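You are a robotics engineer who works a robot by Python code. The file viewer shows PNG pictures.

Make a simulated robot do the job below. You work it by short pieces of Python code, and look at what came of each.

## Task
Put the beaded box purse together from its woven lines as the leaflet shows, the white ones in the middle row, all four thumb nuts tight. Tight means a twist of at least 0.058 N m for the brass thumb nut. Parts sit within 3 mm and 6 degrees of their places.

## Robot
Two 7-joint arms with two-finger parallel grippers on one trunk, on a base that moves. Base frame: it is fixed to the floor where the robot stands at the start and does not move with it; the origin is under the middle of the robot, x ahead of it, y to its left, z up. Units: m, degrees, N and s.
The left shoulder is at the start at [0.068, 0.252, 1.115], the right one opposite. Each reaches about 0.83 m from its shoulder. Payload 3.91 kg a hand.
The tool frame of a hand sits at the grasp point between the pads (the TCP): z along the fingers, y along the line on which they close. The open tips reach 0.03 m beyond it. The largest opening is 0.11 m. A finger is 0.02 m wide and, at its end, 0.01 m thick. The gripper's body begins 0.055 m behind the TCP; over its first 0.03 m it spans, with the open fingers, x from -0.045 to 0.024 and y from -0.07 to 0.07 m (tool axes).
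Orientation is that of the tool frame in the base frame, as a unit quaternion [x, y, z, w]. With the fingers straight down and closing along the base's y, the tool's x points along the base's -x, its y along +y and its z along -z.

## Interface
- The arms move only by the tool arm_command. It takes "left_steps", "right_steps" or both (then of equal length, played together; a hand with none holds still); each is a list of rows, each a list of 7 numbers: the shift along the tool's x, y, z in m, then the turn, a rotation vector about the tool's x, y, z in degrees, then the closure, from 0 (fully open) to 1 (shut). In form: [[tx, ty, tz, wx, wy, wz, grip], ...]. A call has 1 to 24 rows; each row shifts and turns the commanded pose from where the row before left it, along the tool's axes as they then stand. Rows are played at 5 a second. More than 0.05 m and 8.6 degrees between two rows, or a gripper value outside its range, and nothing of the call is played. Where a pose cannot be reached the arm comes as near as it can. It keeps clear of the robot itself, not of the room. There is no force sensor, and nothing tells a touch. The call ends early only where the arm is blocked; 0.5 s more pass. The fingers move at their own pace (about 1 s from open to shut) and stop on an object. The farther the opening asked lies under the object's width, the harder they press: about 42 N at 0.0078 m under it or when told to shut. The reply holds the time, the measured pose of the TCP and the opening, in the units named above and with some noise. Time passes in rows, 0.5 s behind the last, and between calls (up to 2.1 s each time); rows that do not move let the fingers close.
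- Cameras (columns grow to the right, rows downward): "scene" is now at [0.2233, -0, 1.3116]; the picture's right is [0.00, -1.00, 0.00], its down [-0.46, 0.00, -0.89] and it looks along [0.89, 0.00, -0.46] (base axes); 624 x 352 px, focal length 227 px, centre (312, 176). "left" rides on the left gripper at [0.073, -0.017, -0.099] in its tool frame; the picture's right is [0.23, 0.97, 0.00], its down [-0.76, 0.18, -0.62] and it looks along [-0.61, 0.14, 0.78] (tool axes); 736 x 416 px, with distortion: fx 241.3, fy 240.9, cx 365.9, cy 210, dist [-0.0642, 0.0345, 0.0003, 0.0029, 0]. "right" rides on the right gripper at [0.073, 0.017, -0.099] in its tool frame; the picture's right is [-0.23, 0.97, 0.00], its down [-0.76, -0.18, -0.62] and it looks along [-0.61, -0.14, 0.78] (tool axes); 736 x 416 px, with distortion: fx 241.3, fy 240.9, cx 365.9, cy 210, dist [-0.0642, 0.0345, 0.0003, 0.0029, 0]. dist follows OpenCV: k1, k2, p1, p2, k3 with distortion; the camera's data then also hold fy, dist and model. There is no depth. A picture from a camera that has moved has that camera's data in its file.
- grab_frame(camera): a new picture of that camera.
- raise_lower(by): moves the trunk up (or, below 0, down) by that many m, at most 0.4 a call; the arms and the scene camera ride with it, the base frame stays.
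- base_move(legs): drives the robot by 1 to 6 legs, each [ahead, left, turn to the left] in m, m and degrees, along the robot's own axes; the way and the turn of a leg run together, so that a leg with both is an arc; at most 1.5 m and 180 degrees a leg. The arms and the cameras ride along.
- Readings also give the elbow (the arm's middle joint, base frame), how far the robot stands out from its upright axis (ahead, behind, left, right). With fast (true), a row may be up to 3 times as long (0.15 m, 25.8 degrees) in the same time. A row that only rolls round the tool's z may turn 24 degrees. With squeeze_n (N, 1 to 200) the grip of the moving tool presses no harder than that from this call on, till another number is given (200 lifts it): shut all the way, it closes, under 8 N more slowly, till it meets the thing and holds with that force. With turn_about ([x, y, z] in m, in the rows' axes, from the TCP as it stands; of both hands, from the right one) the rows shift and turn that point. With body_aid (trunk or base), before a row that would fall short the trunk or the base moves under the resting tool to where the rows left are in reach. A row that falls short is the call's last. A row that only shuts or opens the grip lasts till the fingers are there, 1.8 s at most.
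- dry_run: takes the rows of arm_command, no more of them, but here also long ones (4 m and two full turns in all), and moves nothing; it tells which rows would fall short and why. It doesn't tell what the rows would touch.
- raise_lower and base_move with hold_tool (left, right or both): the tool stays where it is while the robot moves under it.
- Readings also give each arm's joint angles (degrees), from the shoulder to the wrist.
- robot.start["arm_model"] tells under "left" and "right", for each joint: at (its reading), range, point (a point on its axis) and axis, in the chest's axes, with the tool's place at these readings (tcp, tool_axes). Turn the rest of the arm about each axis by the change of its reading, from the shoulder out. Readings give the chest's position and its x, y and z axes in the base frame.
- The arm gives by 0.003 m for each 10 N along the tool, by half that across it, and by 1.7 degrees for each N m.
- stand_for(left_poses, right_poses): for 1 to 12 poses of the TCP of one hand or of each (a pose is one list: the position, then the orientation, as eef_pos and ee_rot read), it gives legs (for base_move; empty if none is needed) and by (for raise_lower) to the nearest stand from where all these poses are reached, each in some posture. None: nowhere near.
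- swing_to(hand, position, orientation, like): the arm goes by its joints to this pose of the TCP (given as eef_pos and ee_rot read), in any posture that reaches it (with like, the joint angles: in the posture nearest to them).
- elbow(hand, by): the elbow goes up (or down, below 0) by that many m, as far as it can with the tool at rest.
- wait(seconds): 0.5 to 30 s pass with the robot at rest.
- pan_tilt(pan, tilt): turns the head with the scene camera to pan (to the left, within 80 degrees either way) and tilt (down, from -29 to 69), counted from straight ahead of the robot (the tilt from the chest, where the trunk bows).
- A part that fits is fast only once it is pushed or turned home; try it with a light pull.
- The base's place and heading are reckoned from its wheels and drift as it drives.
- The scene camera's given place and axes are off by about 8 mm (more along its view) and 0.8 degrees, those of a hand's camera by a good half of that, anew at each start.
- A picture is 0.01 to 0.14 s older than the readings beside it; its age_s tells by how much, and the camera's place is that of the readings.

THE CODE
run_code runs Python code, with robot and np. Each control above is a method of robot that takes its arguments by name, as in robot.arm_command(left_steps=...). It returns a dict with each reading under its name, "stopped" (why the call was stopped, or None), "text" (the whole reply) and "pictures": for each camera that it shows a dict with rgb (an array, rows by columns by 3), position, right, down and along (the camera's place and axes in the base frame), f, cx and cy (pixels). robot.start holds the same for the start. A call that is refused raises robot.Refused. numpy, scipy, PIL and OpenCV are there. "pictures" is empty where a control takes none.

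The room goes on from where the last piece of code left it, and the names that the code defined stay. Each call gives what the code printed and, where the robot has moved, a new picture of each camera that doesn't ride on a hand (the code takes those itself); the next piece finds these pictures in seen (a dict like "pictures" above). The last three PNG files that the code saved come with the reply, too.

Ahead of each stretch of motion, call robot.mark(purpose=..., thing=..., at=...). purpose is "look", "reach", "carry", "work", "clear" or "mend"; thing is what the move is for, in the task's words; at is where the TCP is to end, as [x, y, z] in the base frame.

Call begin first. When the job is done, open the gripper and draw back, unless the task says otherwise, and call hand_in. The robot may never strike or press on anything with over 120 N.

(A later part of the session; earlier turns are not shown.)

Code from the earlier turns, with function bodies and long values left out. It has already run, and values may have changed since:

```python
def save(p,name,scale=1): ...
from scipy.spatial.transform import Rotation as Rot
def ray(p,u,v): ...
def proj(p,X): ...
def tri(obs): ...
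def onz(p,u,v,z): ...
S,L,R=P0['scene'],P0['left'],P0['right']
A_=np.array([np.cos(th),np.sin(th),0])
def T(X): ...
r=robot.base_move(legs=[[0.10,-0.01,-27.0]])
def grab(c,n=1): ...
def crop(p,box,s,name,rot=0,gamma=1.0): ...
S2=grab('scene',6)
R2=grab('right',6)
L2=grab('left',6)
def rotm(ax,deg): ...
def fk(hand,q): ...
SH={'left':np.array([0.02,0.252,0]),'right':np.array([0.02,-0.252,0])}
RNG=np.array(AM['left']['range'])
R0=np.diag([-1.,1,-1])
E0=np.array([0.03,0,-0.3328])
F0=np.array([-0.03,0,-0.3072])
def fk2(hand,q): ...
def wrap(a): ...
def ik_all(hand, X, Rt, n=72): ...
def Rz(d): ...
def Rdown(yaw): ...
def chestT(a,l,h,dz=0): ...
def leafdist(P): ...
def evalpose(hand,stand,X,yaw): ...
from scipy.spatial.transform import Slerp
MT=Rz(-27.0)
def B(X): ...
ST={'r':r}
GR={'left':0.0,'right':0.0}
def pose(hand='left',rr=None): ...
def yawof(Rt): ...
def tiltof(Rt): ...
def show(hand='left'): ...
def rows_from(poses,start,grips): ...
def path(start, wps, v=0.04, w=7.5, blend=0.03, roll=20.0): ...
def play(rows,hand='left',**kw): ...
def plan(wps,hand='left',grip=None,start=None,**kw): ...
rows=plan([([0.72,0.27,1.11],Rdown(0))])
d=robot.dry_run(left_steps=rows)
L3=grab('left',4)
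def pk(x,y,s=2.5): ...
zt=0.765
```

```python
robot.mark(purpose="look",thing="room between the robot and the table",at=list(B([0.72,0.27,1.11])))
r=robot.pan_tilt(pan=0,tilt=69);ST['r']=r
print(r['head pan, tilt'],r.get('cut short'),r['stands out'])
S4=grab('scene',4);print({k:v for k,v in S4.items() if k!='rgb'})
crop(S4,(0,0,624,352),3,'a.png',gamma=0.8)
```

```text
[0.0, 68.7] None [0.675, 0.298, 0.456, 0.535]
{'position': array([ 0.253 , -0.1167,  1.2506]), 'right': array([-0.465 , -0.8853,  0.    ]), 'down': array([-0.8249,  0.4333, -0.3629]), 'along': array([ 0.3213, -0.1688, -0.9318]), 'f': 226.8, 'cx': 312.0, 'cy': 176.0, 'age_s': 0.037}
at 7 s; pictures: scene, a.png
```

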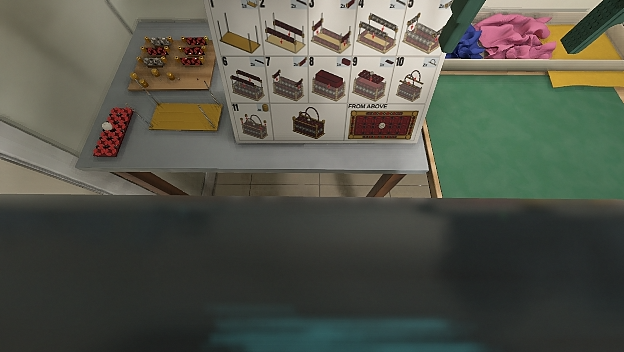

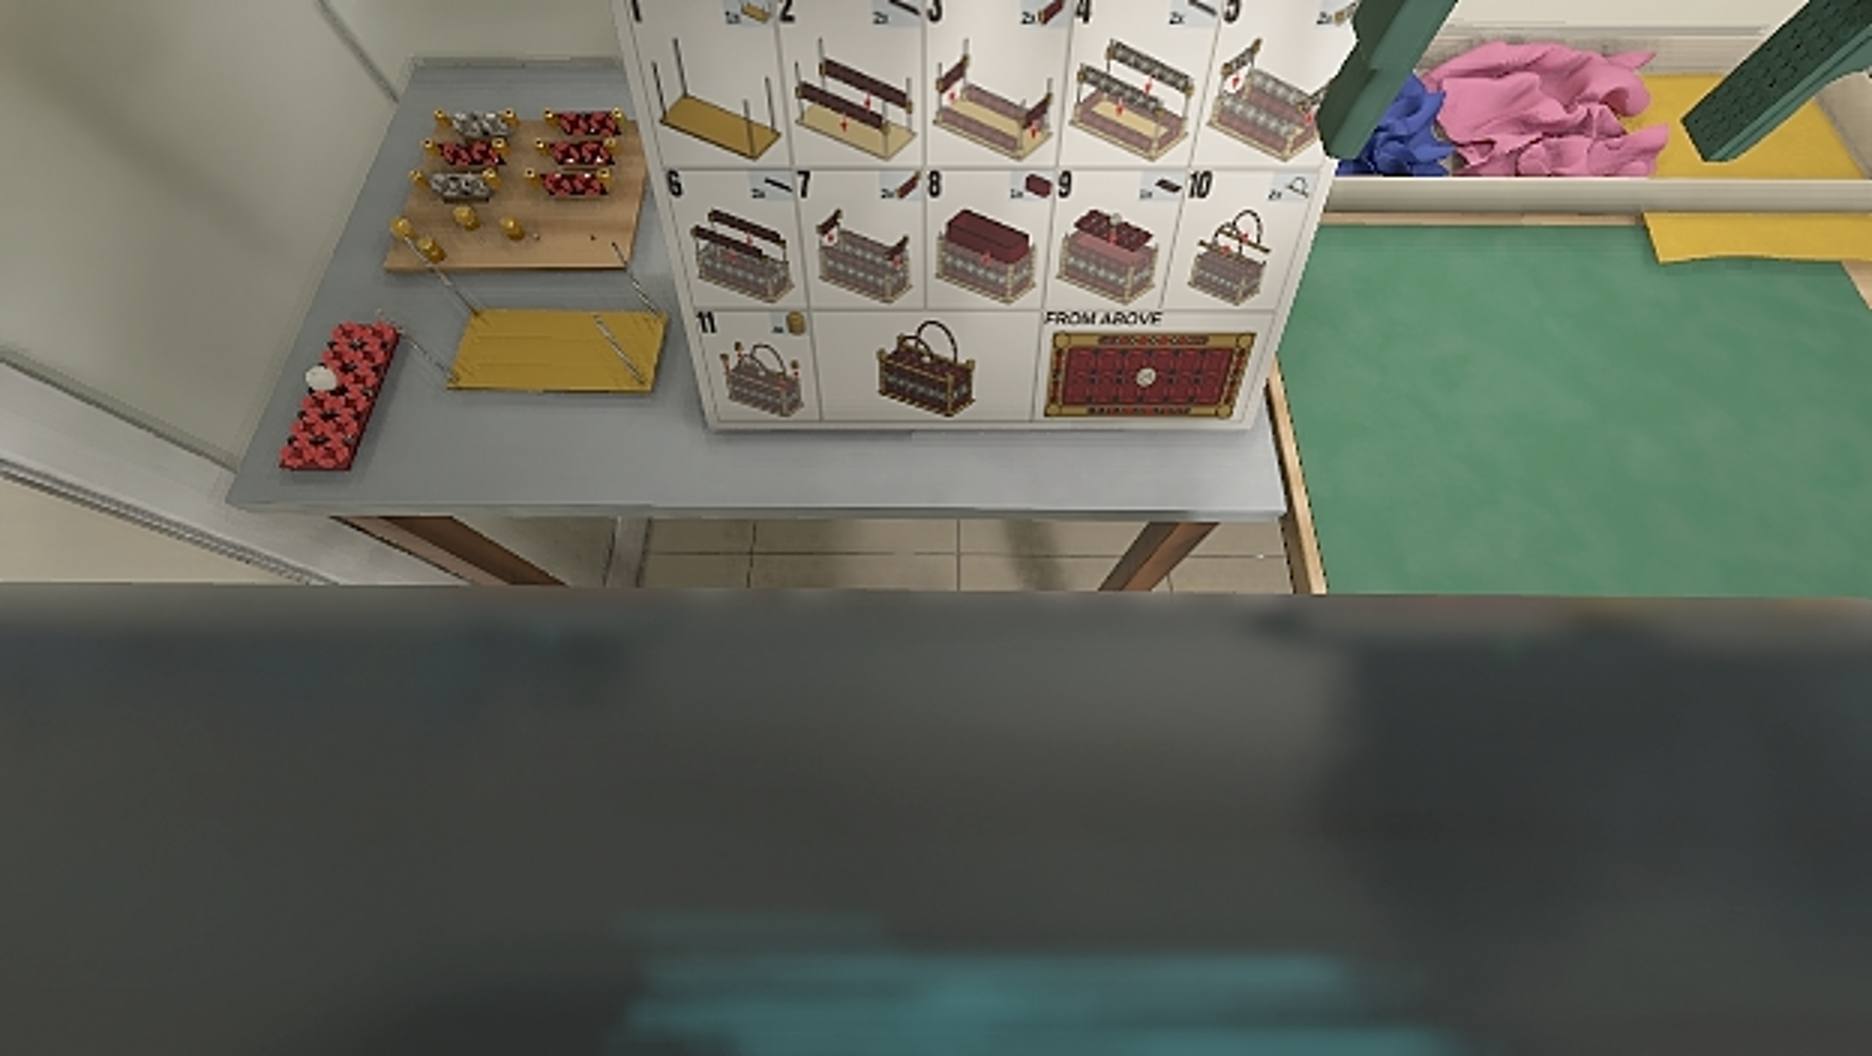

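```python
def jac(hand,q):
    X,Rt,E,W=fk2(hand,q);J=np.zeros((6,7))
    for i in range(7):
        q2=np.array(q,float);q2[i]+=0.01;X2,R2,_,_=fk2(hand,q2)
        J[:3,i]=(X2-X)/np.radians(0.01);J[3:,i]=Rot.from_matrix(R2@Rt.T).as_rotvec()/np.radians(0.01)
    return X,Rt,J
def simik(hand,q,targets):
    q=np.array(q,float);out=[]
    for Xt,Rg in targets:
        for it in range(3):
            X,Rt,J=jac(hand,q);e=np.r_[Xt-X,Rot.from_matrix(Rg@Rt.T).as_rotvec()]
            q=q+np.degrees(J.T@np.linalg.solve(J@J.T+1e-6*np.eye(6),e))
        out.append(q.copy())
    return out
q0=[149.8,40.0,-72.5,133.6,-46.5,98.1,-79.1];q1=[137.6,29.4,-91.1,59.3,-79.7,105.9,-148.2]
Xa,Ra,_,_=fk2('left',q0);Xb,Rb,_,_=fk2('left',q1)
print(simik('left',q0,[(Xa+(Xb-Xa)*t,Rb) for t in np.linspace(0,1,30)])[-1].round(1),q1)
def ev(hand,stand,X,yaw,n=36):
    c,C=chestT(*stand);res=[]
    for q,E,W in ik_all(hand,C.T@(np.array(X)-c),C.T@Rdown(yaw),n):
        E=c+C@E;W=c+C@W;seg=np.linspace(E,W,9);Sg=np.linspace(c+C@SH[hand],E,8)
        cl=min((leafdist(seg)-np.linspace(0.06,0.045,9)).min(),leafdist(Sg).min()-0.06,0.595-E[1]-0.07)
        res.append((cl,np.min(np.minimum(q-RNG[:,0],RNG[:,1]-q)[:6]),q,E))
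    return res
tgs=[('right','l1',[0.876,-0.012,0.81],0),('right','l6',[0.876,-0.2,0.81],0),('right','baseF',[0.595,0.325,0.81],90),('right','baseB',[0.66,0.325,0.81],90),('right','baseH',[0.66,0.325,0.90],90),
     ('left','t1',[0.884,0.44,0.81],90),('left','bL',[0.63,0.40,0.81],0),('left','bR',[0.63,0.245,0.81],0),('left','bH',[0.595,0.40,0.91],0),('left','lid',[0.583,0.484,0.81],0),('left','hand',[0.868,0.17,0.85],0),('left','liner',[0.88,0.067,0.85],0)]
import time;t0=time.time()
print([t[1] for t in tgs])
for stand in [(0.26,0.04,0,0),(0.30,0.04,0,0),(0.30,0.08,0,0),(0.34,0.08,0,0),(0.30,0.04,0,0.1),(0.30,0.08,0,0.1),(0.34,0.08,0,0.1),(0.30,0.06,12,0),(0.30,0.06,12,0.1),(0.30,0.10,20,0.05),(0.30,0.10,20,0.12)]:
    o=[]
    for h,n,X,y in tgs:
        res=[x for x in ev(h,stand,X,y) if x[1]>3]
        o.append('  none' if not res else '%6.3f'%max(x[0] for x in res))
    print(stand,' '.join(o))
print(time.time()-t0)
```

```text
[ 135.    29.3  -85.7   59.3  -83.7  108.3 -147.8] [137.6, 29.4, -91.1, 59.3, -79.7, 105.9, -148.2]
['l1', 'l6', 'baseF', 'baseB', 'baseH', 't1', 'bL', 'bR', 'bH', 'lid', 'hand', 'liner']
(0.26, 0.04, 0, 0)  0.011  0.021   none   none   none  0.130  0.098  0.025  0.000  0.187  0.062  0.034
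(0.3, 0.04, 0, 0)  0.039  0.038   none   none   none  0.088  0.087  0.025   none  0.180  0.077  0.063
(0.3, 0.08, 0, 0)  0.038  0.033   none   none   none  0.108 -0.011  0.025   none  0.175  0.080  0.053
(0.34, 0.08, 0, 0)  0.061  0.049   none   none   none  0.113   none   none   none   none  0.095  0.079
(0.3, 0.04, 0, 0.1)  0.050  0.047   none   none   none  0.132  0.071  0.025  0.160  0.149  0.086  0.073
(0.3, 0.08, 0, 0.1)  0.051  0.054   none   none   none  0.143  0.055  0.025   none  0.125  0.086  0.067
(0.34, 0.08, 0, 0.1)  0.075  0.063   none   none   none  0.143  0.054  0.025   none  0.118  0.101  0.092
(0.3, 0.06, 12, 0)  0.067  0.062 -0.049 -0.031  0.033  0.135 -0.052  0.025 -0.050 -0.039  0.056 -0.002
(0.3, 0.06, 12, 0.1)  0.081  0.077   none   none  0.028  0.147  0.060  0.025 -0.060  0.049  0.061   none
(0.3, 0.1, 20, 0.05)  0.090  0.095  0.026  0.023  0.080  0.146 -0.044  0.025 -0.067 -0.068   none   none
(0.3, 0.1, 20, 0.12)  0.089  0.099  0.041  0.016  0.085   none  0.154  0.025 -0.069  0.205   none   none
0.8066513538360596
at 7 s; pictures: none, as the robot has not moved
```

```python
def TT(obs):
    X,e=tri(obs);return T(X),np.round(e,4)
print('table FL',TT([(S4,227/3-.5,500/3-.5),(L2,1040/2-.5,367/2-.5)]),TT([(S4,227/3-.5,500/3-.5),(S,657/3-.5,815/3-.5)]))
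print('table BL',TT([(S4,413/3-.5,66/3-.5),(L3,*pk(715,473))]))
print('table FR',TT([(S4,1285/3-.5,510/3-.5),(R2,647/2-.5,182/2-.5)]))
print('keyhole',TT([(S,480/3-.5,695/3-.5),(L2,1296/2-.5,428/2-.5)]))
print('plate corner',TT([(S,462/3-.5,742/3-.5),(L2,1279/2-.5,380/2-.5)]))
print('handle knee',TT([(S,497/3-.5,652/3-.5),(L2,1315/2-.5,465/2-.5)]))
for p,u,v in [(S4,320/3,5/3),(S4,395/3,98/3),(S2,195/3,5/3),(S2,462/3,700/3)]:
    o,d=ray(p,u,v);print([T(o+d*(a-o@A_)/(d@A_)).round(3) for a in [1.0,1.02]])
print('post FR top',TT([(S4,596/3-.5,317/3-.5),(R2,1388/2-.5,193/2-.5)]),'FL top',TT([(S4,379/3-.5,312/3-.5),(L3,*pk(592,1022))]))
print('post FL foot',TT([(S4,457/3-.5,382/3-.5),(L3,*pk(659,1009))]),'BR foot',TT([(S4,656/3-.5,317/3-.5),(L3,*pk(950,954))]))
```

```text
table FL (array([0.4802, 0.5153, 0.8058]), array([0.0003, 0.0003])) (array([0.4925, 0.5563, 0.7653]), array([0.0061, 0.0061]))
table BL (array([0.9891, 0.5438, 0.7679]), array([0.0018, 0.0018]))
table FR (array([ 0.4812, -0.2611,  0.764 ]), array([0.0004, 0.0004]))
keyhole (array([0.4349, 0.6732, 0.9127]), array([0.0049, 0.0049]))
plate corner (array([0.4217, 0.7129, 0.8477]), array([0.0024, 0.0024]))
handle knee (array([0.4366, 0.6251, 0.9719]), array([0.0024, 0.0024]))
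[array([1.   , 0.601, 0.819]), array([1.02 , 0.617, 0.807])]
[array([1.   , 0.599, 0.723]), array([1.02 , 0.615, 0.709])]
[array([1.   , 0.596, 1.437]), array([1.02 , 0.613, 1.44 ])]
[array([1.   , 0.609, 0.72 ]), array([1.02 , 0.626, 0.703])]
post FR top (array([0.6004, 0.2515, 0.853 ]), array([0.0011, 0.0011])) FL top (array([0.5968, 0.3928, 0.8639]), array([0.0027, 0.0027]))
post FL foot (array([0.5972, 0.3947, 0.7778]), array([0.0033, 0.0033])) BR foot (array([0.6585, 0.2405, 0.7813]), array([0.0037, 0.0037]))
at 7 s; pictures: none, as the robot has not moved
```

```python
def leafdist(P):
    o=np.array([0.55,-0.245,0.765]);u=np.array([0,1.,0]);v=np.array([0.152,0,0.280]);hv=np.linalg.norm(v);v=v/hv
    d=np.atleast_2d(P)-o;c=o+np.outer(np.clip(d@u,0,0.433),u)+np.outer(np.clip(d@v,0,hv),v)
    return np.linalg.norm(np.atleast_2d(P)-c,axis=1)
def ikv(hand,X,Rt,n=48):
    s=1 if hand=='left' else -1
    W=X-0.19*Rt[:,2];d=W-SH[hand];D=np.linalg.norm(d)
    le,lf=np.linalg.norm(E0),np.linalg.norm(F0);cc=(D*D-le*le-lf*lf)/(2*le*lf)
    if cc>0.975: return None
    q4=np.degrees(np.arccos(max(cc,-1)))+np.degrees(np.arctan(0.03/0.3328)+np.arctan(0.03/0.3072))
    if q4>141: return None
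    Ry=rotm([0,-1,0],q4);w0=E0+Ry@F0;ax=np.cross(w0,d);Ra=rotm(ax,np.degrees(np.arctan2(np.linalg.norm(ax),w0@d)))
    R3=Rot.from_rotvec(np.outer(np.arange(n)*2*np.pi/n,d/D)).as_matrix()@Ra
    e=Rot.from_matrix(R3).as_euler('YXZ',degrees=True)
    g=Rot.from_matrix((R3@Ry).transpose(0,2,1)@Rt@R0.T).as_euler('ZYZ',degrees=True)
    Q=[];EE=[]
    for e_ in [e,e*[1,-1,1]+180]:
        for g_ in [g,g*[1,-1,1]+[180,0,180]]:
            Q.append(wrap(np.stack([-e_[:,0],s*e_[:,1],s*e_[:,2],np.full(n,q4),s*g_[:,0],-g_[:,1],s*g_[:,2]],1)));EE.append(SH[hand]+R3@E0)
    Q=np.vstack(Q);EE=np.vstack(EE);m=np.minimum(Q-RNG[:,0],RNG[:,1]-Q)[:,:6].min(1)
    k=m>3
    return (Q[k],EE[k],W,m[k]) if k.any() else None
def clear(hand,c,C,EE,W):
    t=np.linspace(0,1,7)[None,:,None]
    fa=EE[:,None]*(1-t)+W*t;ua=SH[hand]*(1-t)+EE[:,None]*t
    dch=np.linalg.norm(np.maximum(np.abs(fa-[0.0,0,-0.12])-[0.11,0.16,0.22],0),axis=2).min(1)-0.05
    fa=fa@C.T+c;ua=ua@C.T+c;n=len(EE)
    d1=(leafdist(fa.reshape(-1,3)).reshape(n,7)-np.linspace(0.06,0.045,7)).min(1)
    d2=leafdist(ua.reshape(-1,3)).reshape(n,7).min(1)-0.06
    return np.minimum.reduce([d1,d2,0.595-fa[:,0,1]-0.07,dch+0.03,fa[:,0,2]-0.06-0.86+0.0*d1+np.where(fa[:,0,0]<0.45,0.1,0)])
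def best(hand,stand,X,yaw=0,Rt=None):
    c,C=chestT(*stand);o=ikv(hand,C.T@(np.array(X)-c),C.T@(Rdown(yaw) if Rt is None else Rt))
    if o is None: return -1,None,None
    cl=clear(hand,c,C,o[1],o[2]);i=np.argmax(np.minimum(cl,0.07)+o[3]*2e-4);return cl[i],o[0][i],c+C@o[1][i]
G={'long':[[0.876,-0.012,0.81],[0.876,-0.2,0.81],[0.84,-0.1,0.95]],'baseL':[[0.597,0.32,0.81],[0.66,0.32,0.81],[0.597,0.32,0.90]],
   'baseS':[[0.63,0.395,0.81],[0.63,0.26,0.81],[0.597,0.395,0.90],[0.597,0.26,0.90]],'t1':[[0.884,0.44,0.81],[0.884,0.33,0.81],[0.75,0.48,0.81]],'lid':[[0.583,0.484,0.815]],'hl':[[0.868,0.22,0.85],[0.88,0.067,0.85]]}
t0=time.time();RES={}
for a in [0.18,0.22,0.26,0.30,0.34]:
  for l in [0.0,0.04,0.08,0.12,0.16,0.2]:
    for h in [-10,0,10,20,30,40]:
      for dz in [-0.06,0,0.06,0.12]:
        RES[(a,l,h,dz)]={(hd,g):min(best(hd,(a,l,h,dz),X)[0] for X in Xs) for hd in ['left','right'] for g,Xs in G.items()}
print(time.time()-t0)
def top(keys,n=6):
    o=sorted(RES,key=lambda s:-min(RES[s][k] for k in keys))[:n]
    for s in o: print('  ',s,[round(RES[s][k],3) for k in keys])
print('right all');top([('right',g) for g in G])
print('right long+base+hl');top([('right',g) for g in ['long','baseL','hl']])
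print('left short');top([('left',g) for g in ['t1','baseS','lid']])
print('two arms, trunk free')
o=[]
for a,l,h,_ in [s for s in RES if s[3]==0]:
    f=lambda keys:max((min(RES[(a,l,h,dz)][k] for k in keys),dz) for dz in [-0.06,0,0.06,0.12])
    v=[f([('right','long'),('right','baseL')]),f([('left','t1'),('left','baseS')])];o.append((min(x[0] for x in v),(a,l,h),v))
for x in sorted(o,reverse=True)[:6]: print(x)
```

```text
8.669214963912964
right all
   (0.22, 0.2, 40, 0.12) [np.float64(0.071), np.float64(0.044), np.float64(0.037), np.float64(0.073), np.float64(0.073), np.float64(0.073)]
   (0.26, 0.16, 40, 0.12) [np.float64(0.074), np.float64(0.046), np.float64(0.027), np.float64(0.067), np.float64(0.073), np.float64(0.077)]
   (0.34, 0.16, 30, 0) [np.float64(0.07), np.float64(0.049), np.float64(0.025), np.float64(0.031), np.float64(0.034), np.float64(0.068)]
   (0.34, 0.12, 40, 0) [np.float64(0.071), np.float64(0.049), np.float64(0.021), np.float64(0.034), np.float64(0.059), np.float64(0.054)]
   (0.34, 0.12, 40, 0.06) [np.float64(0.074), np.float64(0.048), np.float64(0.014), np.float64(0.069), np.float64(0.071), np.float64(0.08)]
   (0.34, 0.08, 40, 0) [np.float64(0.071), np.float64(0.039), np.float64(0.013), np.float64(0.015), np.float64(0.028), np.float64(0.049)]
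right long+base+hl
   (0.18, 0.16, 40, 0.12) [np.float64(0.067), np.float64(0.061), np.float64(0.072)]
   (0.18, 0.2, 40, 0.12) [np.float64(0.059), np.float64(0.063), np.float64(0.069)]
   (0.34, 0.2, 40, 0.12) [np.float64(0.093), np.float64(0.055), np.float64(0.104)]
   (0.34, 0.16, 40, 0.12) [np.float64(0.082), np.float64(0.054), np.float64(0.099)]
   (0.34, 0.2, 40, 0) [np.float64(0.072), np.float64(0.053), np.float64(0.074)]
   (0.18, 0.16, 30, 0.12) [np.float64(0.054), np.float64(0.053), np.float64(0.065)]
left short
   (0.18, 0.0, -10, -0.06) [np.float64(0.088), np.float64(0.038), np.float64(0.098)]
   (0.18, 0.0, -10, 0) [np.float64(0.08), np.float64(0.038), np.float64(0.101)]
   (0.18, 0.04, -10, -0.06) [np.float64(0.078), np.float64(0.038), np.float64(0.122)]
   (0.18, 0.04, -10, 0) [np.float64(0.079), np.float64(0.038), np.float64(0.122)]
   (0.18, 0.04, -10, 0.06) [np.float64(0.092), np.float64(0.038), np.float64(0.1)]
   (0.18, 0.08, -10, 0) [np.float64(0.087), np.float64(0.038), np.float64(0.143)]
two arms, trunk free
(np.float64(-0.019728582382322057), (0.34, 0.04, 30), [(np.float64(0.022186169122295353), 0.06), (np.float64(-0.019728582382322057), 0)])
(np.float64(-0.02260231381910239), (0.34, 0.04, 20), [(np.float64(-0.02260231381910239), 0.12), (np.float64(-0.010519087825012818), 0.12)])
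(np.float64(-0.0260360114482569), (0.3, 0.04, 20), [(np.float64(-0.004566099936311831), 0.12), (np.float64(-0.0260360114482569), 0)])
(np.float64(-0.02982970572912086), (0.34, 0.08, 30), [(np.float64(0.03641090533089678), 0), (np.float64(-0.02982970572912086), 0)])
(np.float64(-0.037689517652697624), (0.34, 0.12, 30), [(np.float64(0.04765670798488129), -0.06), (np.float64(-0.037689517652697624), 0.06)])
(np.float64(-0.04092661017812721), (0.26, 0.08, 10), [(np.float64(0.006524057859337233), 0.12), (np.float64(-0.04092661017812721), -0.06)])
at 7 s; pictures: none, as the robot has not moved
```

```python
def score(hd,s): return [round(float(min(best(hd,s,X)[0] for X in Xs)),3) for g,Xs in G.items()]
t0=time.time()
o=[]
for a in [0.14,0.18,0.22,0.26,0.30]:
  for l in [0.08,0.12,0.16,0.2,0.24]:
    for h in [30,37,45,52,60]:
      for dz in [0,0.06,0.12]:
        v=score('right',(a,l,h,dz));o.append((min(v),(a,l,h,dz),v))
for x in sorted(o,reverse=True)[:12]: print(x)
o=[]
for a in [0.14,0.18,0.22,0.26,0.30]:
  for l in [-0.08,-0.04,0,0.04,0.08]:
    for h in [-20,-30,-40,-50,-60]:
      for dz in [0,0.06,0.12]:
        v=score('left',(a,l,h,dz));o.append((min(v),(a,l,h,dz),v))
for x in sorted(o,reverse=True)[:8]: print(x)
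print(time.time()-t0)
# gripper body's half width from the left camera
camL=dict(position=np.array([0.073,-0.017,-0.099]),right=np.array([0.2265,0.974,0]),down=np.array([-0.7619,0.1772,-0.623]),along=np.array([-0.6068,0.1411,0.7822]),f=241.3,fy=240.9,cx=365.9,cy=210,dist=L3['dist'])
for x,y in [(375,185),(483,338),(1364,472),(1493,318),(1537,368),(1413,499)]:
    o_,d=ray(camL,*pk(x,y));print((x,y),[ (o_+d*(xx-o_[0])/d[0]).round(4) for xx in [0.024,0.018]])
```

```text
(0.038, (0.18, 0.2, 52, 0.12), [0.063, 0.06, 0.038, 0.073, 0.079, 0.074])
(0.038, (0.14, 0.16, 60, 0.06), [0.047, 0.072, 0.038, 0.069, 0.086, 0.072])
(0.036, (0.18, 0.24, 45, 0.12), [0.05, 0.036, 0.038, 0.072, 0.092, 0.073])
(0.034, (0.18, 0.16, 60, 0.12), [0.07, 0.071, 0.034, 0.072, 0.073, 0.078])
(0.033, (0.14, 0.2, 52, 0.06), [0.034, 0.046, 0.033, 0.071, 0.094, 0.069])
(0.032, (0.22, 0.08, 60, 0.12), [0.092, 0.045, 0.032, 0.067, 0.085, 0.083])
(0.03, (0.22, 0.16, 52, 0.12), [0.075, 0.046, 0.03, 0.068, 0.083, 0.073])
(0.027, (0.22, 0.2, 45, 0.12), [0.072, 0.038, 0.027, 0.07, 0.07, 0.07])
(0.023, (0.3, 0.08, 52, 0.12), [0.073, 0.04, 0.023, 0.073, 0.076, 0.099])
(0.023, (0.14, 0.12, 60, 0), [0.05, 0.039, 0.023, 0.072, 0.075, 0.069])
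(0.021, (0.26, 0.12, 52, 0.12), [0.091, 0.042, 0.021, 0.069, 0.081, 0.087])
(0.02, (0.18, 0.12, 60, 0.12), [0.073, 0.06, 0.02, 0.072, 0.084, 0.076])
(0.038, (0.3, -0.04, -60, 0.12), [0.072, 0.076, 0.038, 0.094, 0.077, 0.114])
(0.038, (0.3, -0.08, -50, 0.12), [0.081, 0.071, 0.038, 0.12, 0.09, 0.099])
(0.038, (0.3, -0.08, -60, 0.12), [0.079, 0.088, 0.038, 0.073, 0.093, 0.104])
(0.038, (0.3, -0.08, -60, 0.06), [0.083, 0.064, 0.038, 0.073, 0.075, 0.083])
(0.038, (0.26, -0.04, -60, 0.12), [0.079, 0.071, 0.038, 0.077, 0.085, 0.106])
(0.038, (0.26, -0.08, -50, 0.12), [0.072, 0.073, 0.038, 0.088, 0.099, 0.089])
(0.038, (0.26, -0.08, -60, 0.12), [0.075, 0.077, 0.038, 0.071, 0.088, 0.105])
(0.038, (0.26, -0.08, -60, 0.06), [0.08, 0.075, 0.038, 0.07, 0.1, 0.071])
6.803100347518921
(375, 185) [array([ 0.024 ,  0.0512, -0.0731]), array([ 0.018 ,  0.0595, -0.0699])]
(483, 338) [array([ 0.024 ,  0.0508, -0.0551]), array([ 0.018 ,  0.0591, -0.0497])]
(1364, 472) [array([ 0.024 , -0.0512, -0.0555]), array([ 0.018 , -0.0554, -0.0502])]
(1493, 318) [array([ 0.024 , -0.0511, -0.0731]), array([ 0.018 , -0.0552, -0.07  ])]
(1537, 368) [array([ 0.024 , -0.0568, -0.0694]), array([ 0.018 , -0.0617, -0.0658])]
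(1413, 499) [array([ 0.024 , -0.0574, -0.053 ]), array([ 0.018 , -0.0623, -0.0474])]
at 7 s; pictures: none, as the robot has not moved
```

```python
def swivel(hand,E,W,S_):
    d=(W-S_)/np.linalg.norm(W-S_);up=np.array([0,0,1.])-d*d[2];up/=np.linalg.norm(up);sd=np.cross(up,d)*(1 if hand=='left' else -1)
    e=E-S_;return np.degrees(np.arctan2(e@up,e@sd))
def table(hand,stand,pts,mincl=0.025):
    c,C=chestT(*stand);print(hand,stand,'shoulder',(c+C@SH[hand]).round(2))
    for n,X in pts:
        o=ikv(hand,C.T@(np.array(X)-c),C.T@Rdown(0),72)
        if o is None: print('  ',n,'none');continue
        cl=clear(hand,c,C,o[1],o[2]);sw=np.array([swivel(hand,c+C@E,c+C@o[2],c+C@SH[hand]) for E in o[1]])
        k=cl>=min(mincl,cl.max()-0.005);s=np.unique(np.round(sw[k]/5)*5);br=np.where(np.diff(s)>11)[0]
        segs=[(int(a),int(b)) for a,b in zip(np.r_[s[0],s[br+1]],np.r_[s[br],s[-1]])]
        i=np.argmax(np.minimum(cl,0.07)+o[3]*2e-4)
        print('  ',n,'max %.3f'%cl.max(),segs,o[0][i].round(0))
pts=[('l1',[0.876,-0.012,0.81]),('l6',[0.876,-0.2,0.81]),('l1hi',[0.876,-0.012,0.95]),('via',[0.84,0.3,0.95]),('overleaf',[0.72,0.1,1.12]),('bF',[0.597,0.32,0.81]),('bB',[0.66,0.32,0.81]),('bFhi',[0.597,0.32,0.92]),('bL',[0.63,0.395,0.81]),('bR',[0.63,0.243,0.81]),('nFR',[0.597,0.243,0.89]),('nBR',[0.66,0.243,0.89]),('t1',[0.884,0.44,0.81]),('t1n',[0.80,0.33,0.81]),('lid',[0.583,0.484,0.815]),('han',[0.868,0.17,0.85])]
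table('right',(0.18,0.2,52,0.12),pts)
table('right',(0.16,0.16,55,0.1),pts)
table('left',(0.2,-0.02,-50,0.1),pts)
table('left',(0.22,0.02,-45,0.12),pts)
```

```text
right (0.18, 0.2, 52, 0.12) shoulder [0.42 0.1  1.23]
   l1 max 0.090 [(25, 170)] [  -6.  100.  -28.   82.  -59.   31. -153.]
   l6 max 0.065 [(50, 120), (145, 170)] [ -53.  104.  -28.   56. -149.  -40.  -49.]
   l1hi max 0.153 [(-175, -165), (-15, 180)] [118.  22. 106.  95. -88. -74. -65.]
   via max 0.156 [(-180, -140), (-15, 65), (125, 175)] [ 117.   71. -104.   96.   88.  -74.   77.]
   overleaf max 0.221 [(-175, -165), (-15, 45), (135, 180)] [ 117.   -9.   73.  134. -101. -103.  -74.]
   bF max 0.060 [(-110, -110), (30, 45)] [-53. 143.  28. 121.  58. -39. 148.]
   bB max 0.073 [(-115, -115), (35, 50)] [  34.  -17.   24.  114.  -19. -111.   22.]
   bFhi max 0.123 [(-5, 45)] [ 134.   54. -136.  134.   73.  -60.  133.]
   bL max 0.102 [(-110, -105), (20, 40)] [ 119.   38. -135.  107.   74.  -47.  127.]
   bR max 0.017 [(-70, -70), (65, 65)] [-45. 141.   9. 126.  42. -29. 158.]
   nFR max 0.074 [(5, 60)] [-30. 141.   7. 140.  49. -34. 156.]
   nBR max 0.033 [(30, 65)] [-25. 132.   4. 132.  67. -33. 129.]
   t1 max 0.136 [(-180, -95), (10, 50), (130, 175)] [ 80.   2.  41.  41. -30. -86.  25.]
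   t1n max 0.117 [(-140, -115), (20, 65), (135, 165)] [119. -12. 135.  88. -93. -45. -23.]
   lid max 0.160 [(-110, -100), (5, 40)] [ 109.   28. -117.   95.   76.  -59.  125.]
   han max 0.103 [(-180, -175), (5, 90), (125, 175)] [-33. 111.  12.  91. 104. -40.  60.]
right (0.16, 0.16, 55, 0.1) shoulder [0.41 0.07 1.21]
   l1 max 0.084 [(30, 165)] [  -7.  104.  -29.   82.  -51.   31. -155.]
   l6 max 0.062 [(50, 165)] [-26. 102. -45.  60.  15.  38. 141.]
   l1hi max 0.150 [(-175, -165), (-10, 180)] [124.  23. 106.  93. -94. -72. -60.]
   via max 0.151 [(-180, -145), (-15, 65), (120, 175)] [ 124.   69. -109.   90.   92.  -75.   75.]
   overleaf max 0.221 [(-175, -165), (-15, 45), (140, 180)] [ 63. 130. -39. 129. 117. -72.  65.]
   bF max 0.061 [(30, 45)] [-48. 143.  27. 119.  68. -37. 141.]
   bB max 0.047 [(45, 55)] [-44. 142.  21. 111.  81. -31. 123.]
   bFhi max 0.123 [(-5, 45)] [ 134.   57. -130.  129.   79.  -64.  127.]
   bL max 0.095 [(-115, -115), (20, 40)] [ 126.   35. -142.  103.   85.  -43.  122.]
   bR max 0.018 [(60, 65)] [-40. 141.   8. 124.  54. -26. 150.]
   nFR max 0.077 [(5, 60)] [-25. 137.   8. 137.  65. -35. 143.]
   nBR max 0.033 [(30, 65), (135, 135)] [-21. 128.   6. 128.  79. -37. 118.]
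   t1 none
   t1n max 0.107 [(-160, -120), (25, 65), (135, 180)] [120. -10. 133.  84. -98. -48. -16.]
   lid max 0.153 [(-110, -100), (10, 45)] [ 112.   28. -118.   90.   83.  -59.  120.]
   han max 0.095 [(5, 90), (120, 175)] [-30. 112.  11.  88. 110. -43.  58.]
left (0.2, -0.02, -50, 0.1) shoulder [0.44 0.09 1.21]
   l1 max 0.095 [(10, 85), (130, 150)] [-40. 123.  12.  89. 113. -32.  61.]
   l6 max 0.077 [(5, 50), (130, 135)] [ 116.   42. -130.   67.  107.  -52.   70.]
   l1hi max 0.153 [(-175, -165), (-10, 80), (115, 180)] [-20. 100.  30. 101.  93. -70.  67.]
   via max 0.157 [(-175, -165), (-35, 180)] [126.  33. 105.  99. -93. -71. -81.]
   overleaf max 0.221 [(-180, -165), (-15, 40), (135, 175)] [ 157.  -14.   97.  136. -120.  -67.  -63.]
   bF max 0.105 [(-55, 25), (45, 145)] [-43.  10.  53. 124.  55. -75.  15.]
   bB max 0.088 [(-60, 140)] [-35.  18.  56. 117.  56. -81.  16.]
   bFhi max 0.136 [(-180, -180), (-30, 10), (70, 175)] [-44.   7.  73. 135.  68. -92.  15.]
   bL max 0.164 [(-60, 30), (45, 160)] [  21.  107. -105.  109.  -89.  -21. -136.]
   bR max 0.024 [(-55, 110)] [-30.  13.  49. 130.  46. -88.  25.]
   nFR none
   nBR max 0.033 [(-35, 150)] [ -26.   18.   63.  135.   56. -104.   27.]
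   t1 max 0.140 [(-80, 55), (75, 120), (150, 165)] [ 19.  93. -78.  49.  -4.  44. 144.]
   t1n max 0.116 [(-50, 170)] [  46.  107.  -93.   93.  -46.   20. -177.]
   lid max 0.181 [(-70, 30), (60, 65), (125, 160)] [  -3.   97. -101.   97.  -92.  -43. -130.]
   han max 0.105 [(-10, 175)] [ 90. 100. -98.  96.  91. -53.  46.]
left (0.22, 0.02, -45, 0.12) shoulder [0.45 0.15 1.23]
   l1 max 0.098 [(0, 65), (130, 150)] [ 103.   61. -109.   84.   84.  -56.   72.]
   l6 max 0.065 [(5, 50), (130, 130)] [ 116.   21. -144.   53.  128.  -47.   62.]
   l1hi max 0.153 [(-20, 65), (125, 165)] [ 114.   70. -100.   97.   86.  -76.   73.]
   via max 0.157 [(-180, -170), (-35, 175)] [121.  17. 108. 107. -87. -71. -79.]
   overleaf max 0.213 [(-15, 50)] [ -12.   81.   61.  138.  101. -109.   88.]
   bF max 0.105 [(-55, 35), (55, 145)] [-34.  10.  45. 130.  44. -81.  20.]
   bB max 0.088 [(-70, 140)] [-25.  18.  47. 123.  46. -87.  20.]
   bFhi none
   bL max 0.158 [(-70, 165)] [-37.  17.  52. 117.  54. -77.  11.]
   bR max 0.024 [(-70, 105)] [-20.  12.  38. 133.  35. -93.  28.]
   nFR none
   nBR max 0.033 [(-40, 145)] [ -17.   20.   48.  139.   47. -107.   33.]
   t1 max 0.169 [(-90, 175)] [ 29.  95. -70.  64. -36.  36. 167.]
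   t1n max 0.124 [(-60, 165)] [ 57. 102. -91.  99.  95. -28.  39.]
   lid max 0.174 [(-70, 30), (50, 70), (85, 170)] [   5.  102.  -97.  107.  -82.  -30. -146.]
   han max 0.108 [(-35, 100), (125, 175)] [  4.  79.   1.  98.  75. -68.  54.]
at 7 s; pictures: none, as the robot has not moved
```

```python
X,Rt=pose('right')
rows=[[0,0,0,0,0,-23,0]]*3
print(robot.dry_run(right_steps=rows)['text'])
robot.mark(purpose="look",thing="room between the robot's base and the table legs",at=ST['r']['right_eef_pos'])
play(rows,'right');show('right')
R5=grab('right',3)
crop(R5,(0,0,736,416),2.5,'a.png',gamma=0.75)
```

```text
every row is in reach
t 8.0 right [ 0.48   -0.1857  1.1186] yaw 68.58 tilt [0.08 0.08] w 0.1098 q [131.7, 44.9, -68.4, 119.2, -65.5, 111.3, -168.6] elb [ 0.404 -0.459  1.184] stop None {"right joints allow a turn about the tool's z of": [350.0, 0.0]}
at 8 s; pictures: scene, a.png
```

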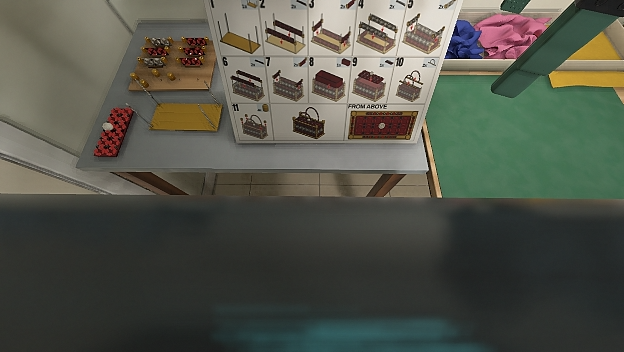

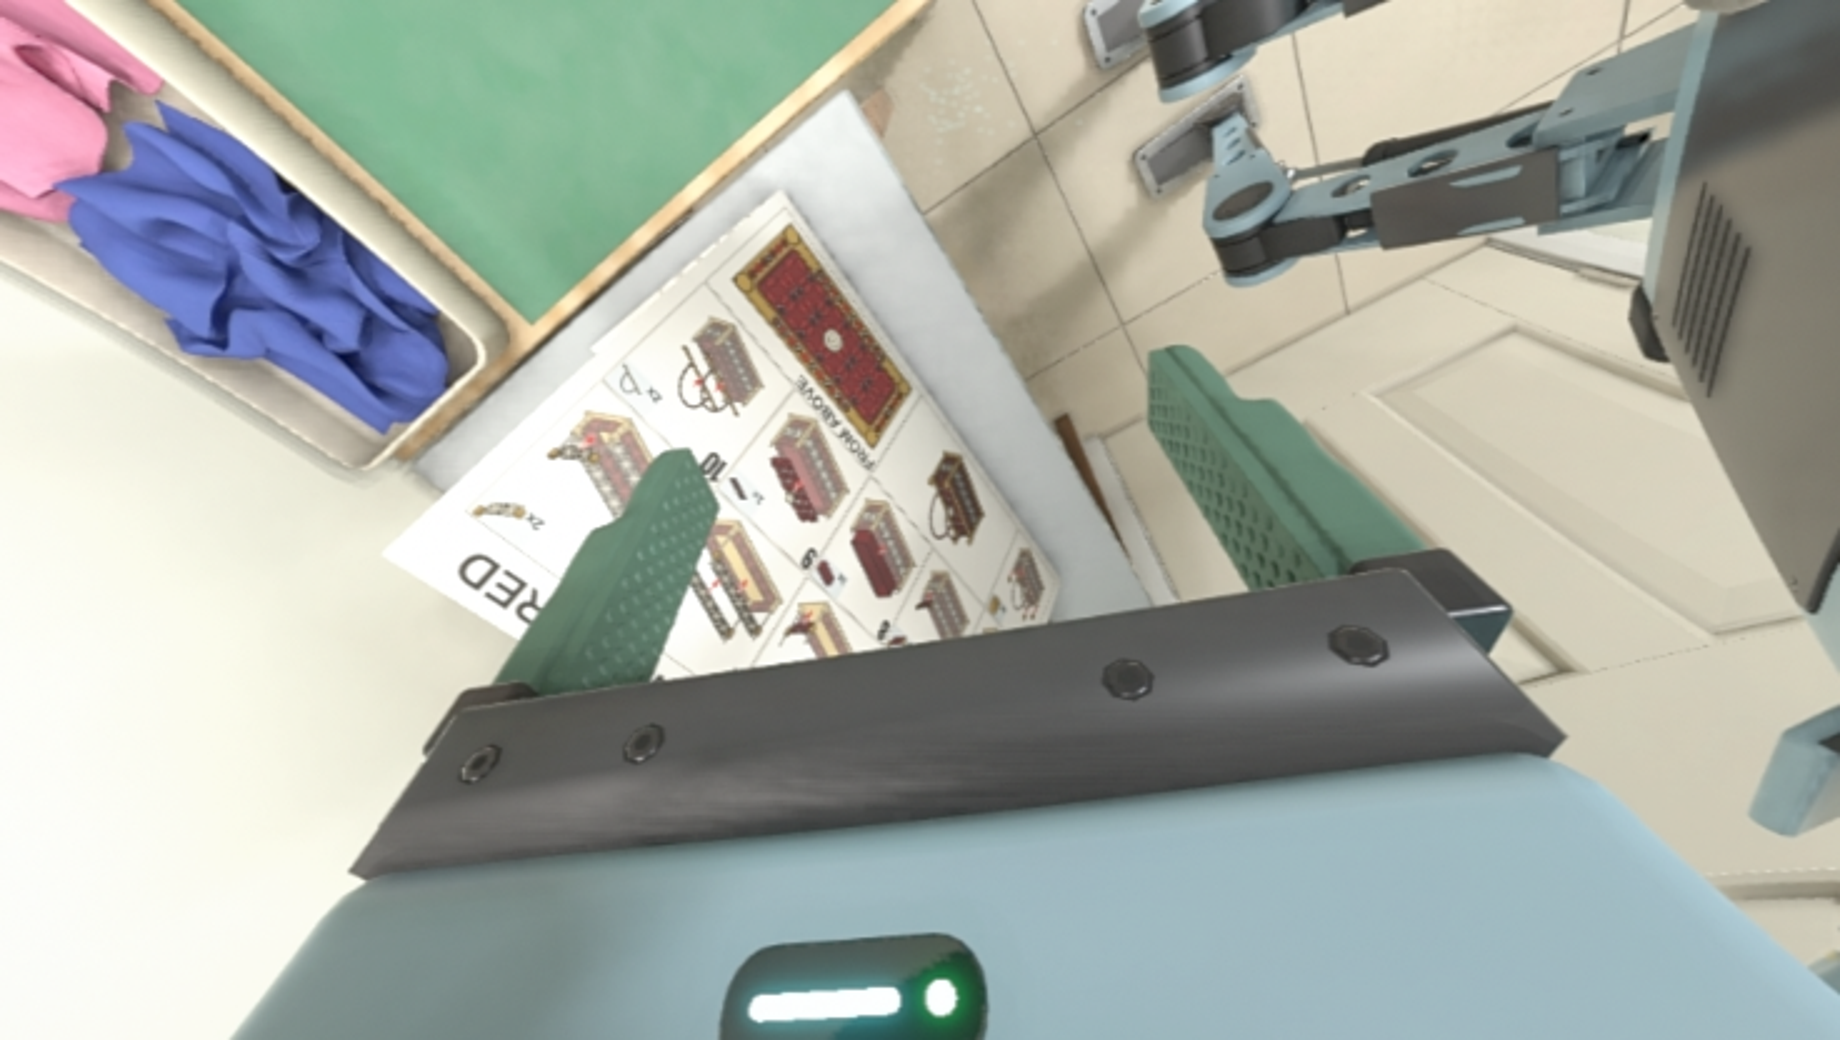

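```python
def rel(X): return Rz(27.7)@(np.array(X)-[0.0953,-0.0284,0])
for n,(x,y,zs) in {'Ltoe_in':(1135,157,[0.02]),'Ltoe_out':(1153,195,[0.02]),'Lheel':(1245,78,[0.02]),'Rtoe':(1100,70,[0.02]),'Lknee':(1205,215,[0.3,0.35,0.4,0.45]),'Lknee_out':(1232,282,[0.3,0.35,0.4,0.45]),'Rknee':(1140,22,[0.3,0.35,0.4,0.45]),'chestlow':(1660,330,[0.85,0.9,0.95])}.items():
    print(n,[rel(onz(R5,x/2.5,y/2.5,z_)).round(3) for z_ in zs])
```

```text
Ltoe_in [array([0.106, 0.065, 0.02 ])]
Ltoe_out [array([0.101, 0.14 , 0.02 ])]
Lheel [array([-0.084,  0.057,  0.02 ])]
Rtoe [array([ 0.107, -0.083,  0.02 ])]
Lknee [array([0.106, 0.111, 0.3  ]), array([0.118, 0.09 , 0.35 ]), array([0.131, 0.07 , 0.4  ]), array([0.144, 0.05 , 0.45 ])]
Lknee_out [array([0.1  , 0.224, 0.3  ]), array([0.114, 0.197, 0.35 ]), array([0.127, 0.171, 0.4  ]), array([0.14 , 0.145, 0.45 ])]
Rknee [array([ 0.105, -0.141,  0.3  ]), array([ 0.118, -0.147,  0.35 ]), array([ 0.131, -0.154,  0.4  ]), array([ 0.144, -0.161,  0.45 ])]
chestlow [array([0.037, 0.11 , 0.85 ]), array([0.078, 0.06 , 0.9  ]), array([0.12, 0.01, 0.95])]
at 8 s; pictures: none, as the robot has not moved
```

```python
def chestT(a,l,h,dz=0):
    f=1-max(dz,0)/0.135
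    return Rz(h)@np.array([0.052*f,0,1.124+dz])+np.array([a,l,0]),Rz(h)@rotm([0,1,0],28.63*np.sqrt(max(f,0)))
def legclear(a,l,h):
    o=[]
    for P in [(0.39,-0.285),(0.52,-0.22),(0.52,0.5)]:
        p=(Rz(-h)@np.array([P[0]-a,P[1]-l,0]))[:2];o.append(np.linalg.norm(np.maximum(np.abs(p-[0.02,0])-[0.13,0.19],0))-0.025)
    return min(o)
def Rtilt(dirdeg,t):  # wrist leans toward dirdeg
    return rotm([-np.sin(np.radians(dirdeg)),np.cos(np.radians(dirdeg)),0],t)
PT=[('l1',[0.876,-0.012,0.812]),('l4',[0.876,-0.165,0.812]),('l6',[0.876,-0.2,0.812]),('bF',[0.597,0.32,0.812]),('bB',[0.66,0.32,0.812]),('bFhi',[0.597,0.32,0.93]),('bL',[0.63,0.395,0.812]),('bRhi',[0.63,0.243,0.90]),('t1',[0.884,0.44,0.812]),('t1b',[0.843,0.44,0.812]),('lid',[0.583,0.484,0.815]),('han',[0.868,0.17,0.85]),('liner',[0.88,0.067,0.85])]
o=[];t0=time.time()
for a in np.arange(0.12,0.33,0.03):
  for l in np.arange(-0.2,0.05,0.03):
    for h in [-20,-30,-40,-50,-60,-70]:
      if legclear(a,l,h)<0.04: continue
      for dz in [0,0.05]:
        v=[round(float(best('left',(a,l,h,dz),X)[0]),3) for n,X in PT];o.append((min(x for x,(n,_) in zip(v,PT) if n!='bRhi' or x<0.03),(round(a,2),round(l,2),h,dz),v,round(legclear(a,l,h),3)))
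print([n for n,_ in PT],time.time()-t0)
for x in sorted(o,reverse=True)[:14]: print(x)
```

```text
['l1', 'l4', 'l6', 'bF', 'bB', 'bFhi', 'bL', 'bRhi', 't1', 't1b', 'lid', 'han', 'liner'] 4.068126440048218
(0.074, (np.float64(0.24), np.float64(-0.08), -60, 0.05), [0.077, 0.097, 0.102, 0.105, 0.088, 0.107, 0.127, 0.056, 0.074, 0.087, 0.127, 0.082, 0.077], np.float64(0.078))
(0.074, (np.float64(0.24), np.float64(-0.11), -40, 0.05), [0.079, 0.074, 0.078, 0.105, 0.085, 0.14, 0.117, 0.056, 0.101, 0.132, 0.13, 0.074, 0.078], np.float64(0.052))
(0.072, (np.float64(0.18), np.float64(-0.02), -60, 0.05), [0.073, 0.076, 0.073, 0.105, 0.079, 0.104, 0.079, 0.056, 0.093, 0.072, 0.137, 0.072, 0.074], np.float64(0.159))
(0.071, (np.float64(0.24), np.float64(-0.11), -50, 0.05), [0.071, 0.095, 0.097, 0.085, 0.075, 0.098, 0.077, 0.056, 0.071, 0.079, 0.172, 0.071, 0.073], np.float64(0.055))
(0.071, (np.float64(0.21), np.float64(-0.05), -60, 0.05), [0.077, 0.092, 0.09, 0.074, 0.088, 0.087, 0.14, 0.056, 0.077, 0.112, 0.13, 0.074, 0.071], np.float64(0.119))
(0.071, (np.float64(0.21), np.float64(-0.05), -60, 0), [0.071, 0.071, 0.076, 0.105, 0.088, 0.108, 0.143, 0.056, 0.08, 0.102, 0.133, 0.072, 0.075], np.float64(0.119))
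(0.071, (np.float64(0.18), np.float64(0.01), -70, 0.05), [0.071, 0.082, 0.08, 0.105, 0.088, 0.09, 0.112, 0.056, 0.081, 0.109, 0.084, 0.086, 0.078], np.float64(0.164))
(0.07, (np.float64(0.27), np.float64(-0.08), -60, 0.05), [0.071, 0.09, 0.095, 0.105, 0.088, 0.071, 0.119, 0.056, 0.07, 0.085, 0.105, 0.094, 0.083], np.float64(0.063))
(0.07, (np.float64(0.21), np.float64(-0.02), -70, 0.05), [0.081, 0.082, 0.096, 0.105, 0.088, 0.082, 0.119, 0.056, 0.07, 0.099, 0.07, 0.098, 0.075], np.float64(0.123))
(0.07, (np.float64(0.21), np.float64(-0.08), -50, 0.05), [0.07, 0.083, 0.08, 0.105, 0.077, 0.14, 0.077, 0.056, 0.074, 0.094, 0.074, 0.073, 0.077], np.float64(0.098))
(0.07, (np.float64(0.18), np.float64(0.01), -70, 0), [0.072, 0.073, 0.078, 0.105, 0.088, 0.086, 0.116, 0.056, 0.07, 0.092, 0.088, 0.076, 0.075], np.float64(0.164))
(0.07, (np.float64(0.18), np.float64(-0.02), -60, 0), [0.074, 0.07, 0.072, 0.105, 0.088, 0.072, 0.074, 0.056, 0.085, 0.096, 0.14, 0.075, 0.077], np.float64(0.159))
(0.069, (np.float64(0.24), np.float64(-0.02), -70, 0.05), [0.082, 0.08, 0.097, 0.105, 0.088, 0.069, 0.116, 0.056, 0.076, 0.098, 0.118, 0.1, 0.086], np.float64(0.109))
(0.069, (np.float64(0.21), np.float64(-0.08), -50, 0), [0.073, 0.069, 0.073, 0.105, 0.088, 0.085, 0.072, 0.056, 0.07, 0.071, 0.18, 0.081, 0.07], np.float64(0.098))
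at 8 s; pictures: none, as the robot has not moved
```

```python
def table(hand,stand,pts,mincl=0.03):
    c,C=chestT(*stand);print(hand,stand,'shoulder',(c+C@SH[hand]).round(2),'legs %.3f'%legclear(*stand[:3]))
    for n,X in pts:
        o=ikv(hand,C.T@(np.array(X)-c),C.T@Rdown(0),72)
        if o is None: print('  ',n,'none');continue
        cl=clear(hand,c,C,o[1],o[2]);sw=np.array([swivel(hand,c+C@E,c+C@o[2],c+C@SH[hand]) for E in o[1]])
        k=cl>=min(mincl,cl.max()-0.005);s=np.unique(np.round(sw[k]/5)*5);br=np.where(np.diff(s)>11)[0]
        segs=[(int(a),int(b)) for a,b in zip(np.r_[s[0],s[br+1]],np.r_[s[br],s[-1]])]
        ex=[]
        for s0 in [35,70]:
            ii=np.where((np.abs(sw-s0)<3)&(o[0][:,5]<0))[0]
            ex.append(' | '.join('%d: %.3f %s'%(s0,cl[i],o[0][i].round().astype(int).tolist()) for i in ii))
        print('  ',n,'max %.3f'%cl.max(),segs,*ex)
pts=[('l1',[0.876,-0.012,0.81]),('l6',[0.876,-0.2,0.81]),('l1hi',[0.876,-0.012,0.95]),('via',[0.84,0.3,0.95]),('bF',[0.597,0.32,0.81]),('bB',[0.66,0.32,0.81]),('bFhi',[0.597,0.32,0.92]),('bL',[0.63,0.395,0.81]),('bR',[0.63,0.243,0.81]),('nFR',[0.597,0.243,0.89]),('t1',[0.884,0.44,0.81]),('t1n',[0.80,0.33,0.81]),('lid',[0.583,0.484,0.815]),('han',[0.868,0.17,0.85])]
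table('left',(0.21,-0.05,-58,0),pts)
table('left',(0.23,-0.07,-45,0),pts)
table('left',(0.22,-0.06,-50,0.05),pts)
```

```text
left (0.21, -0.05, -58, 0) shoulder [0.46 0.02 1.11] legs 0.120
   l1 max 0.091 [(25, 150)] 35: 0.060 [41, 106, -49, 106, 97, -52, 63] 70: 0.090 [1, 127, -34, 106, 132, -26, 44]
   l6 max 0.087 [(30, 75), (125, 130)] 35: 0.047 [-34, 117, 30, 93, 103, -56, 77] 70: 0.086 [-24, 140, -2, 93, 141, -33, 58]
   l1hi max 0.146 [(0, 70), (120, 175)] 35: 0.128 [47, 121, -41, 110, 114, -63, 56] 70: 0.146 [19, 142, -42, 110, 149, -40, 31]
   via max 0.143 [(-25, 175)] 35: 0.132 [83, 141, -90, 97, 117, -66, 8] 70: 0.142 [51, 140, -93, 97, 152, -46, -15]
   bF max 0.105 [(-30, 15), (90, 140)]  
   bB max 0.088 [(-35, 15), (75, 130)]  
   bFhi max 0.136 [(-25, 0), (110, 170)]  
   bL max 0.166 [(-35, 15), (85, 150)]  
   bR max 0.024 [(-35, 10), (70, 110)]  70: 0.024 [69, 143, -123, 135, 72, -18, 50]
   nFR none
   t1 max 0.089 [(-45, 125)] 35: 0.087 [112, 122, -121, 51, 118, -65, -21] 70: 0.074 [87, 114, -131, 51, 157, -54, -34]
   t1n max 0.100 [(-30, 150)] 35: 0.097 [100, 138, -113, 97, 103, -53, 9] 70: 0.086 [66, 128, -113, 97, 142, -30, -12]
   lid max 0.185 [(-40, 15)]  
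   han max 0.097 [(20, 160)] 35: 0.051 [82, 124, -91, 105, 103, -55, 34] 70: 0.083 [36, 127, -76, 105, 141, -31, 12]
left (0.23, -0.07, -45, 0) shoulder [0.46 0.06 1.11] legs 0.090
   l1 max 0.090 [(25, 75), (115, 145)] 35: 0.067 [-14, 112, 8, 104, 99, -51, 66] 70: 0.090 [-16, 138, -13, 104, 137, -26, 45]
   l6 max 0.073 [(30, 50)] 35: 0.048 [136, 45, -139, 87, 107, -55, 76] | 35: 0.048 [-44, 135, 41, 87, 107, -55, 76] 
   l1hi max 0.145 [(5, 65), (120, 180)] 35: 0.123 [15, 119, -4, 108, 113, -65, 60] 
   via max 0.146 [(-20, 95), (130, 175)] 35: 0.139 [75, 130, -75, 101, 114, -66, 15] | 35: 0.141 [70, 131, -74, 101, 118, -63, 13] 70: 0.145 [39, 138, -72, 101, 148, -45, -7] | 70: 0.146 [34, 139, -72, 101, 155, -43, -12]
   bF max 0.105 [(-30, 15), (70, 140)]  70: 0.105 [70, 142, -120, 132, 83, -20, 28]
   bB max 0.088 [(-35, 10), (45, 130)]  70: 0.088 [62, 135, -109, 125, 100, -19, 20]
   bFhi max 0.136 [(-20, 0), (125, 170)]  
   bL max 0.166 [(-35, 15), (60, 155)]  70: 0.166 [72, 140, -120, 115, 118, -23, -9]
   bR max 0.024 [(-30, 15), (40, 115)] 35: 0.024 [94, 144, -115, 140, 71, -50, 44] 70: 0.024 [60, 134, -106, 140, 62, -23, 63] | 70: 0.024 [54, 133, -103, 140, 57, -19, 70]
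   nFR none
   t1 max 0.113 [(-50, 135)] 35: 0.111 [100, 111, -110, 60, 117, -62, -13] 70: 0.097 [48, 107, -92, 60, 156, -49, -29]
   t1n max 0.112 [(-25, 155)] 35: 0.108 [95, 125, -105, 102, 98, -55, 17] 70: 0.096 [48, 122, -88, 102, 133, -29, -1]
   lid max 0.184 [(-40, 15), (70, 155)]  70: 0.166 [79, 143, -130, 100, 137, -30, -39]
   han max 0.097 [(0, 160)] 35: 0.060 [59, 113, -64, 106, 102, -55, 40] 70: 0.085 [15, 129, -48, 106, 139, -30, 19]
left (0.22, -0.06, -50, 0.05) shoulder [0.45 0.06 1.17] legs 0.107
   l1 max 0.094 [(20, 85), (120, 150)] 35: 0.071 [-34, 106, 18, 98, 95, -50, 66] 70: 0.094 [-30, 131, -10, 98, 131, -25, 49]
   l6 max 0.084 [(20, 55), (130, 130)] 35: 0.073 [121, 49, -135, 79, 105, -53, 74] | 35: 0.073 [-59, 131, 45, 79, 105, -53, 74] 
   l1hi max 0.150 [(-180, -175), (-5, 70), (100, 175)] 35: 0.139 [7, 115, -11, 105, 109, -59, 61] 70: 0.150 [-5, 141, -23, 105, 146, -36, 37]
   via max 0.151 [(-175, -175), (-30, 180)] 35: 0.145 [76, 128, -86, 99, 110, -62, 17] 70: 0.150 [36, 131, -79, 99, 146, -40, -5]
   bF max 0.105 [(-45, 10), (55, 140)]  70: 0.105 [76, 138, -131, 127, 68, -21, 42] | 70: 0.105 [71, 135, -130, 127, 65, -17, 48]
   bB max 0.088 [(-40, 15), (40, 135)]  70: 0.088 [68, 129, -121, 120, 86, -19, 34]
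   bFhi max 0.136 [(-25, 0), (95, 175)]  
   bL max 0.166 [(-50, 10), (55, 155)]  70: 0.161 [74, 134, -131, 111, 112, -18, -2]
   bR max 0.024 [(-45, 10), (35, 110)] 35: 0.024 [98, 142, -128, 134, 62, -49, 49] 70: 0.024 [59, 125, -115, 134, 45, -22, 82]
   nFR none
   t1 max 0.121 [(-65, 150)] 35: 0.121 [116, 111, -131, 52, 114, -61, -15] 70: 0.110 [75, 102, -122, 52, 153, -49, -28]
   t1n max 0.111 [(-35, 160)] 35: 0.109 [97, 124, -117, 96, 96, -49, 18] 70: 0.099 [48, 115, -99, 96, 135, -25, -1]
   lid max 0.179 [(-55, 10), (65, 80), (125, 165)]  70: 0.148 [81, 141, -140, 96, 136, -25, -37]
   han max 0.102 [(5, 170)] 35: 0.065 [71, 108, -85, 101, 97, -54, 41] 70: 0.090 [9, 119, -51, 101, 131, -28, 25]
at 8 s; pictures: none, as the robot has not moved
```

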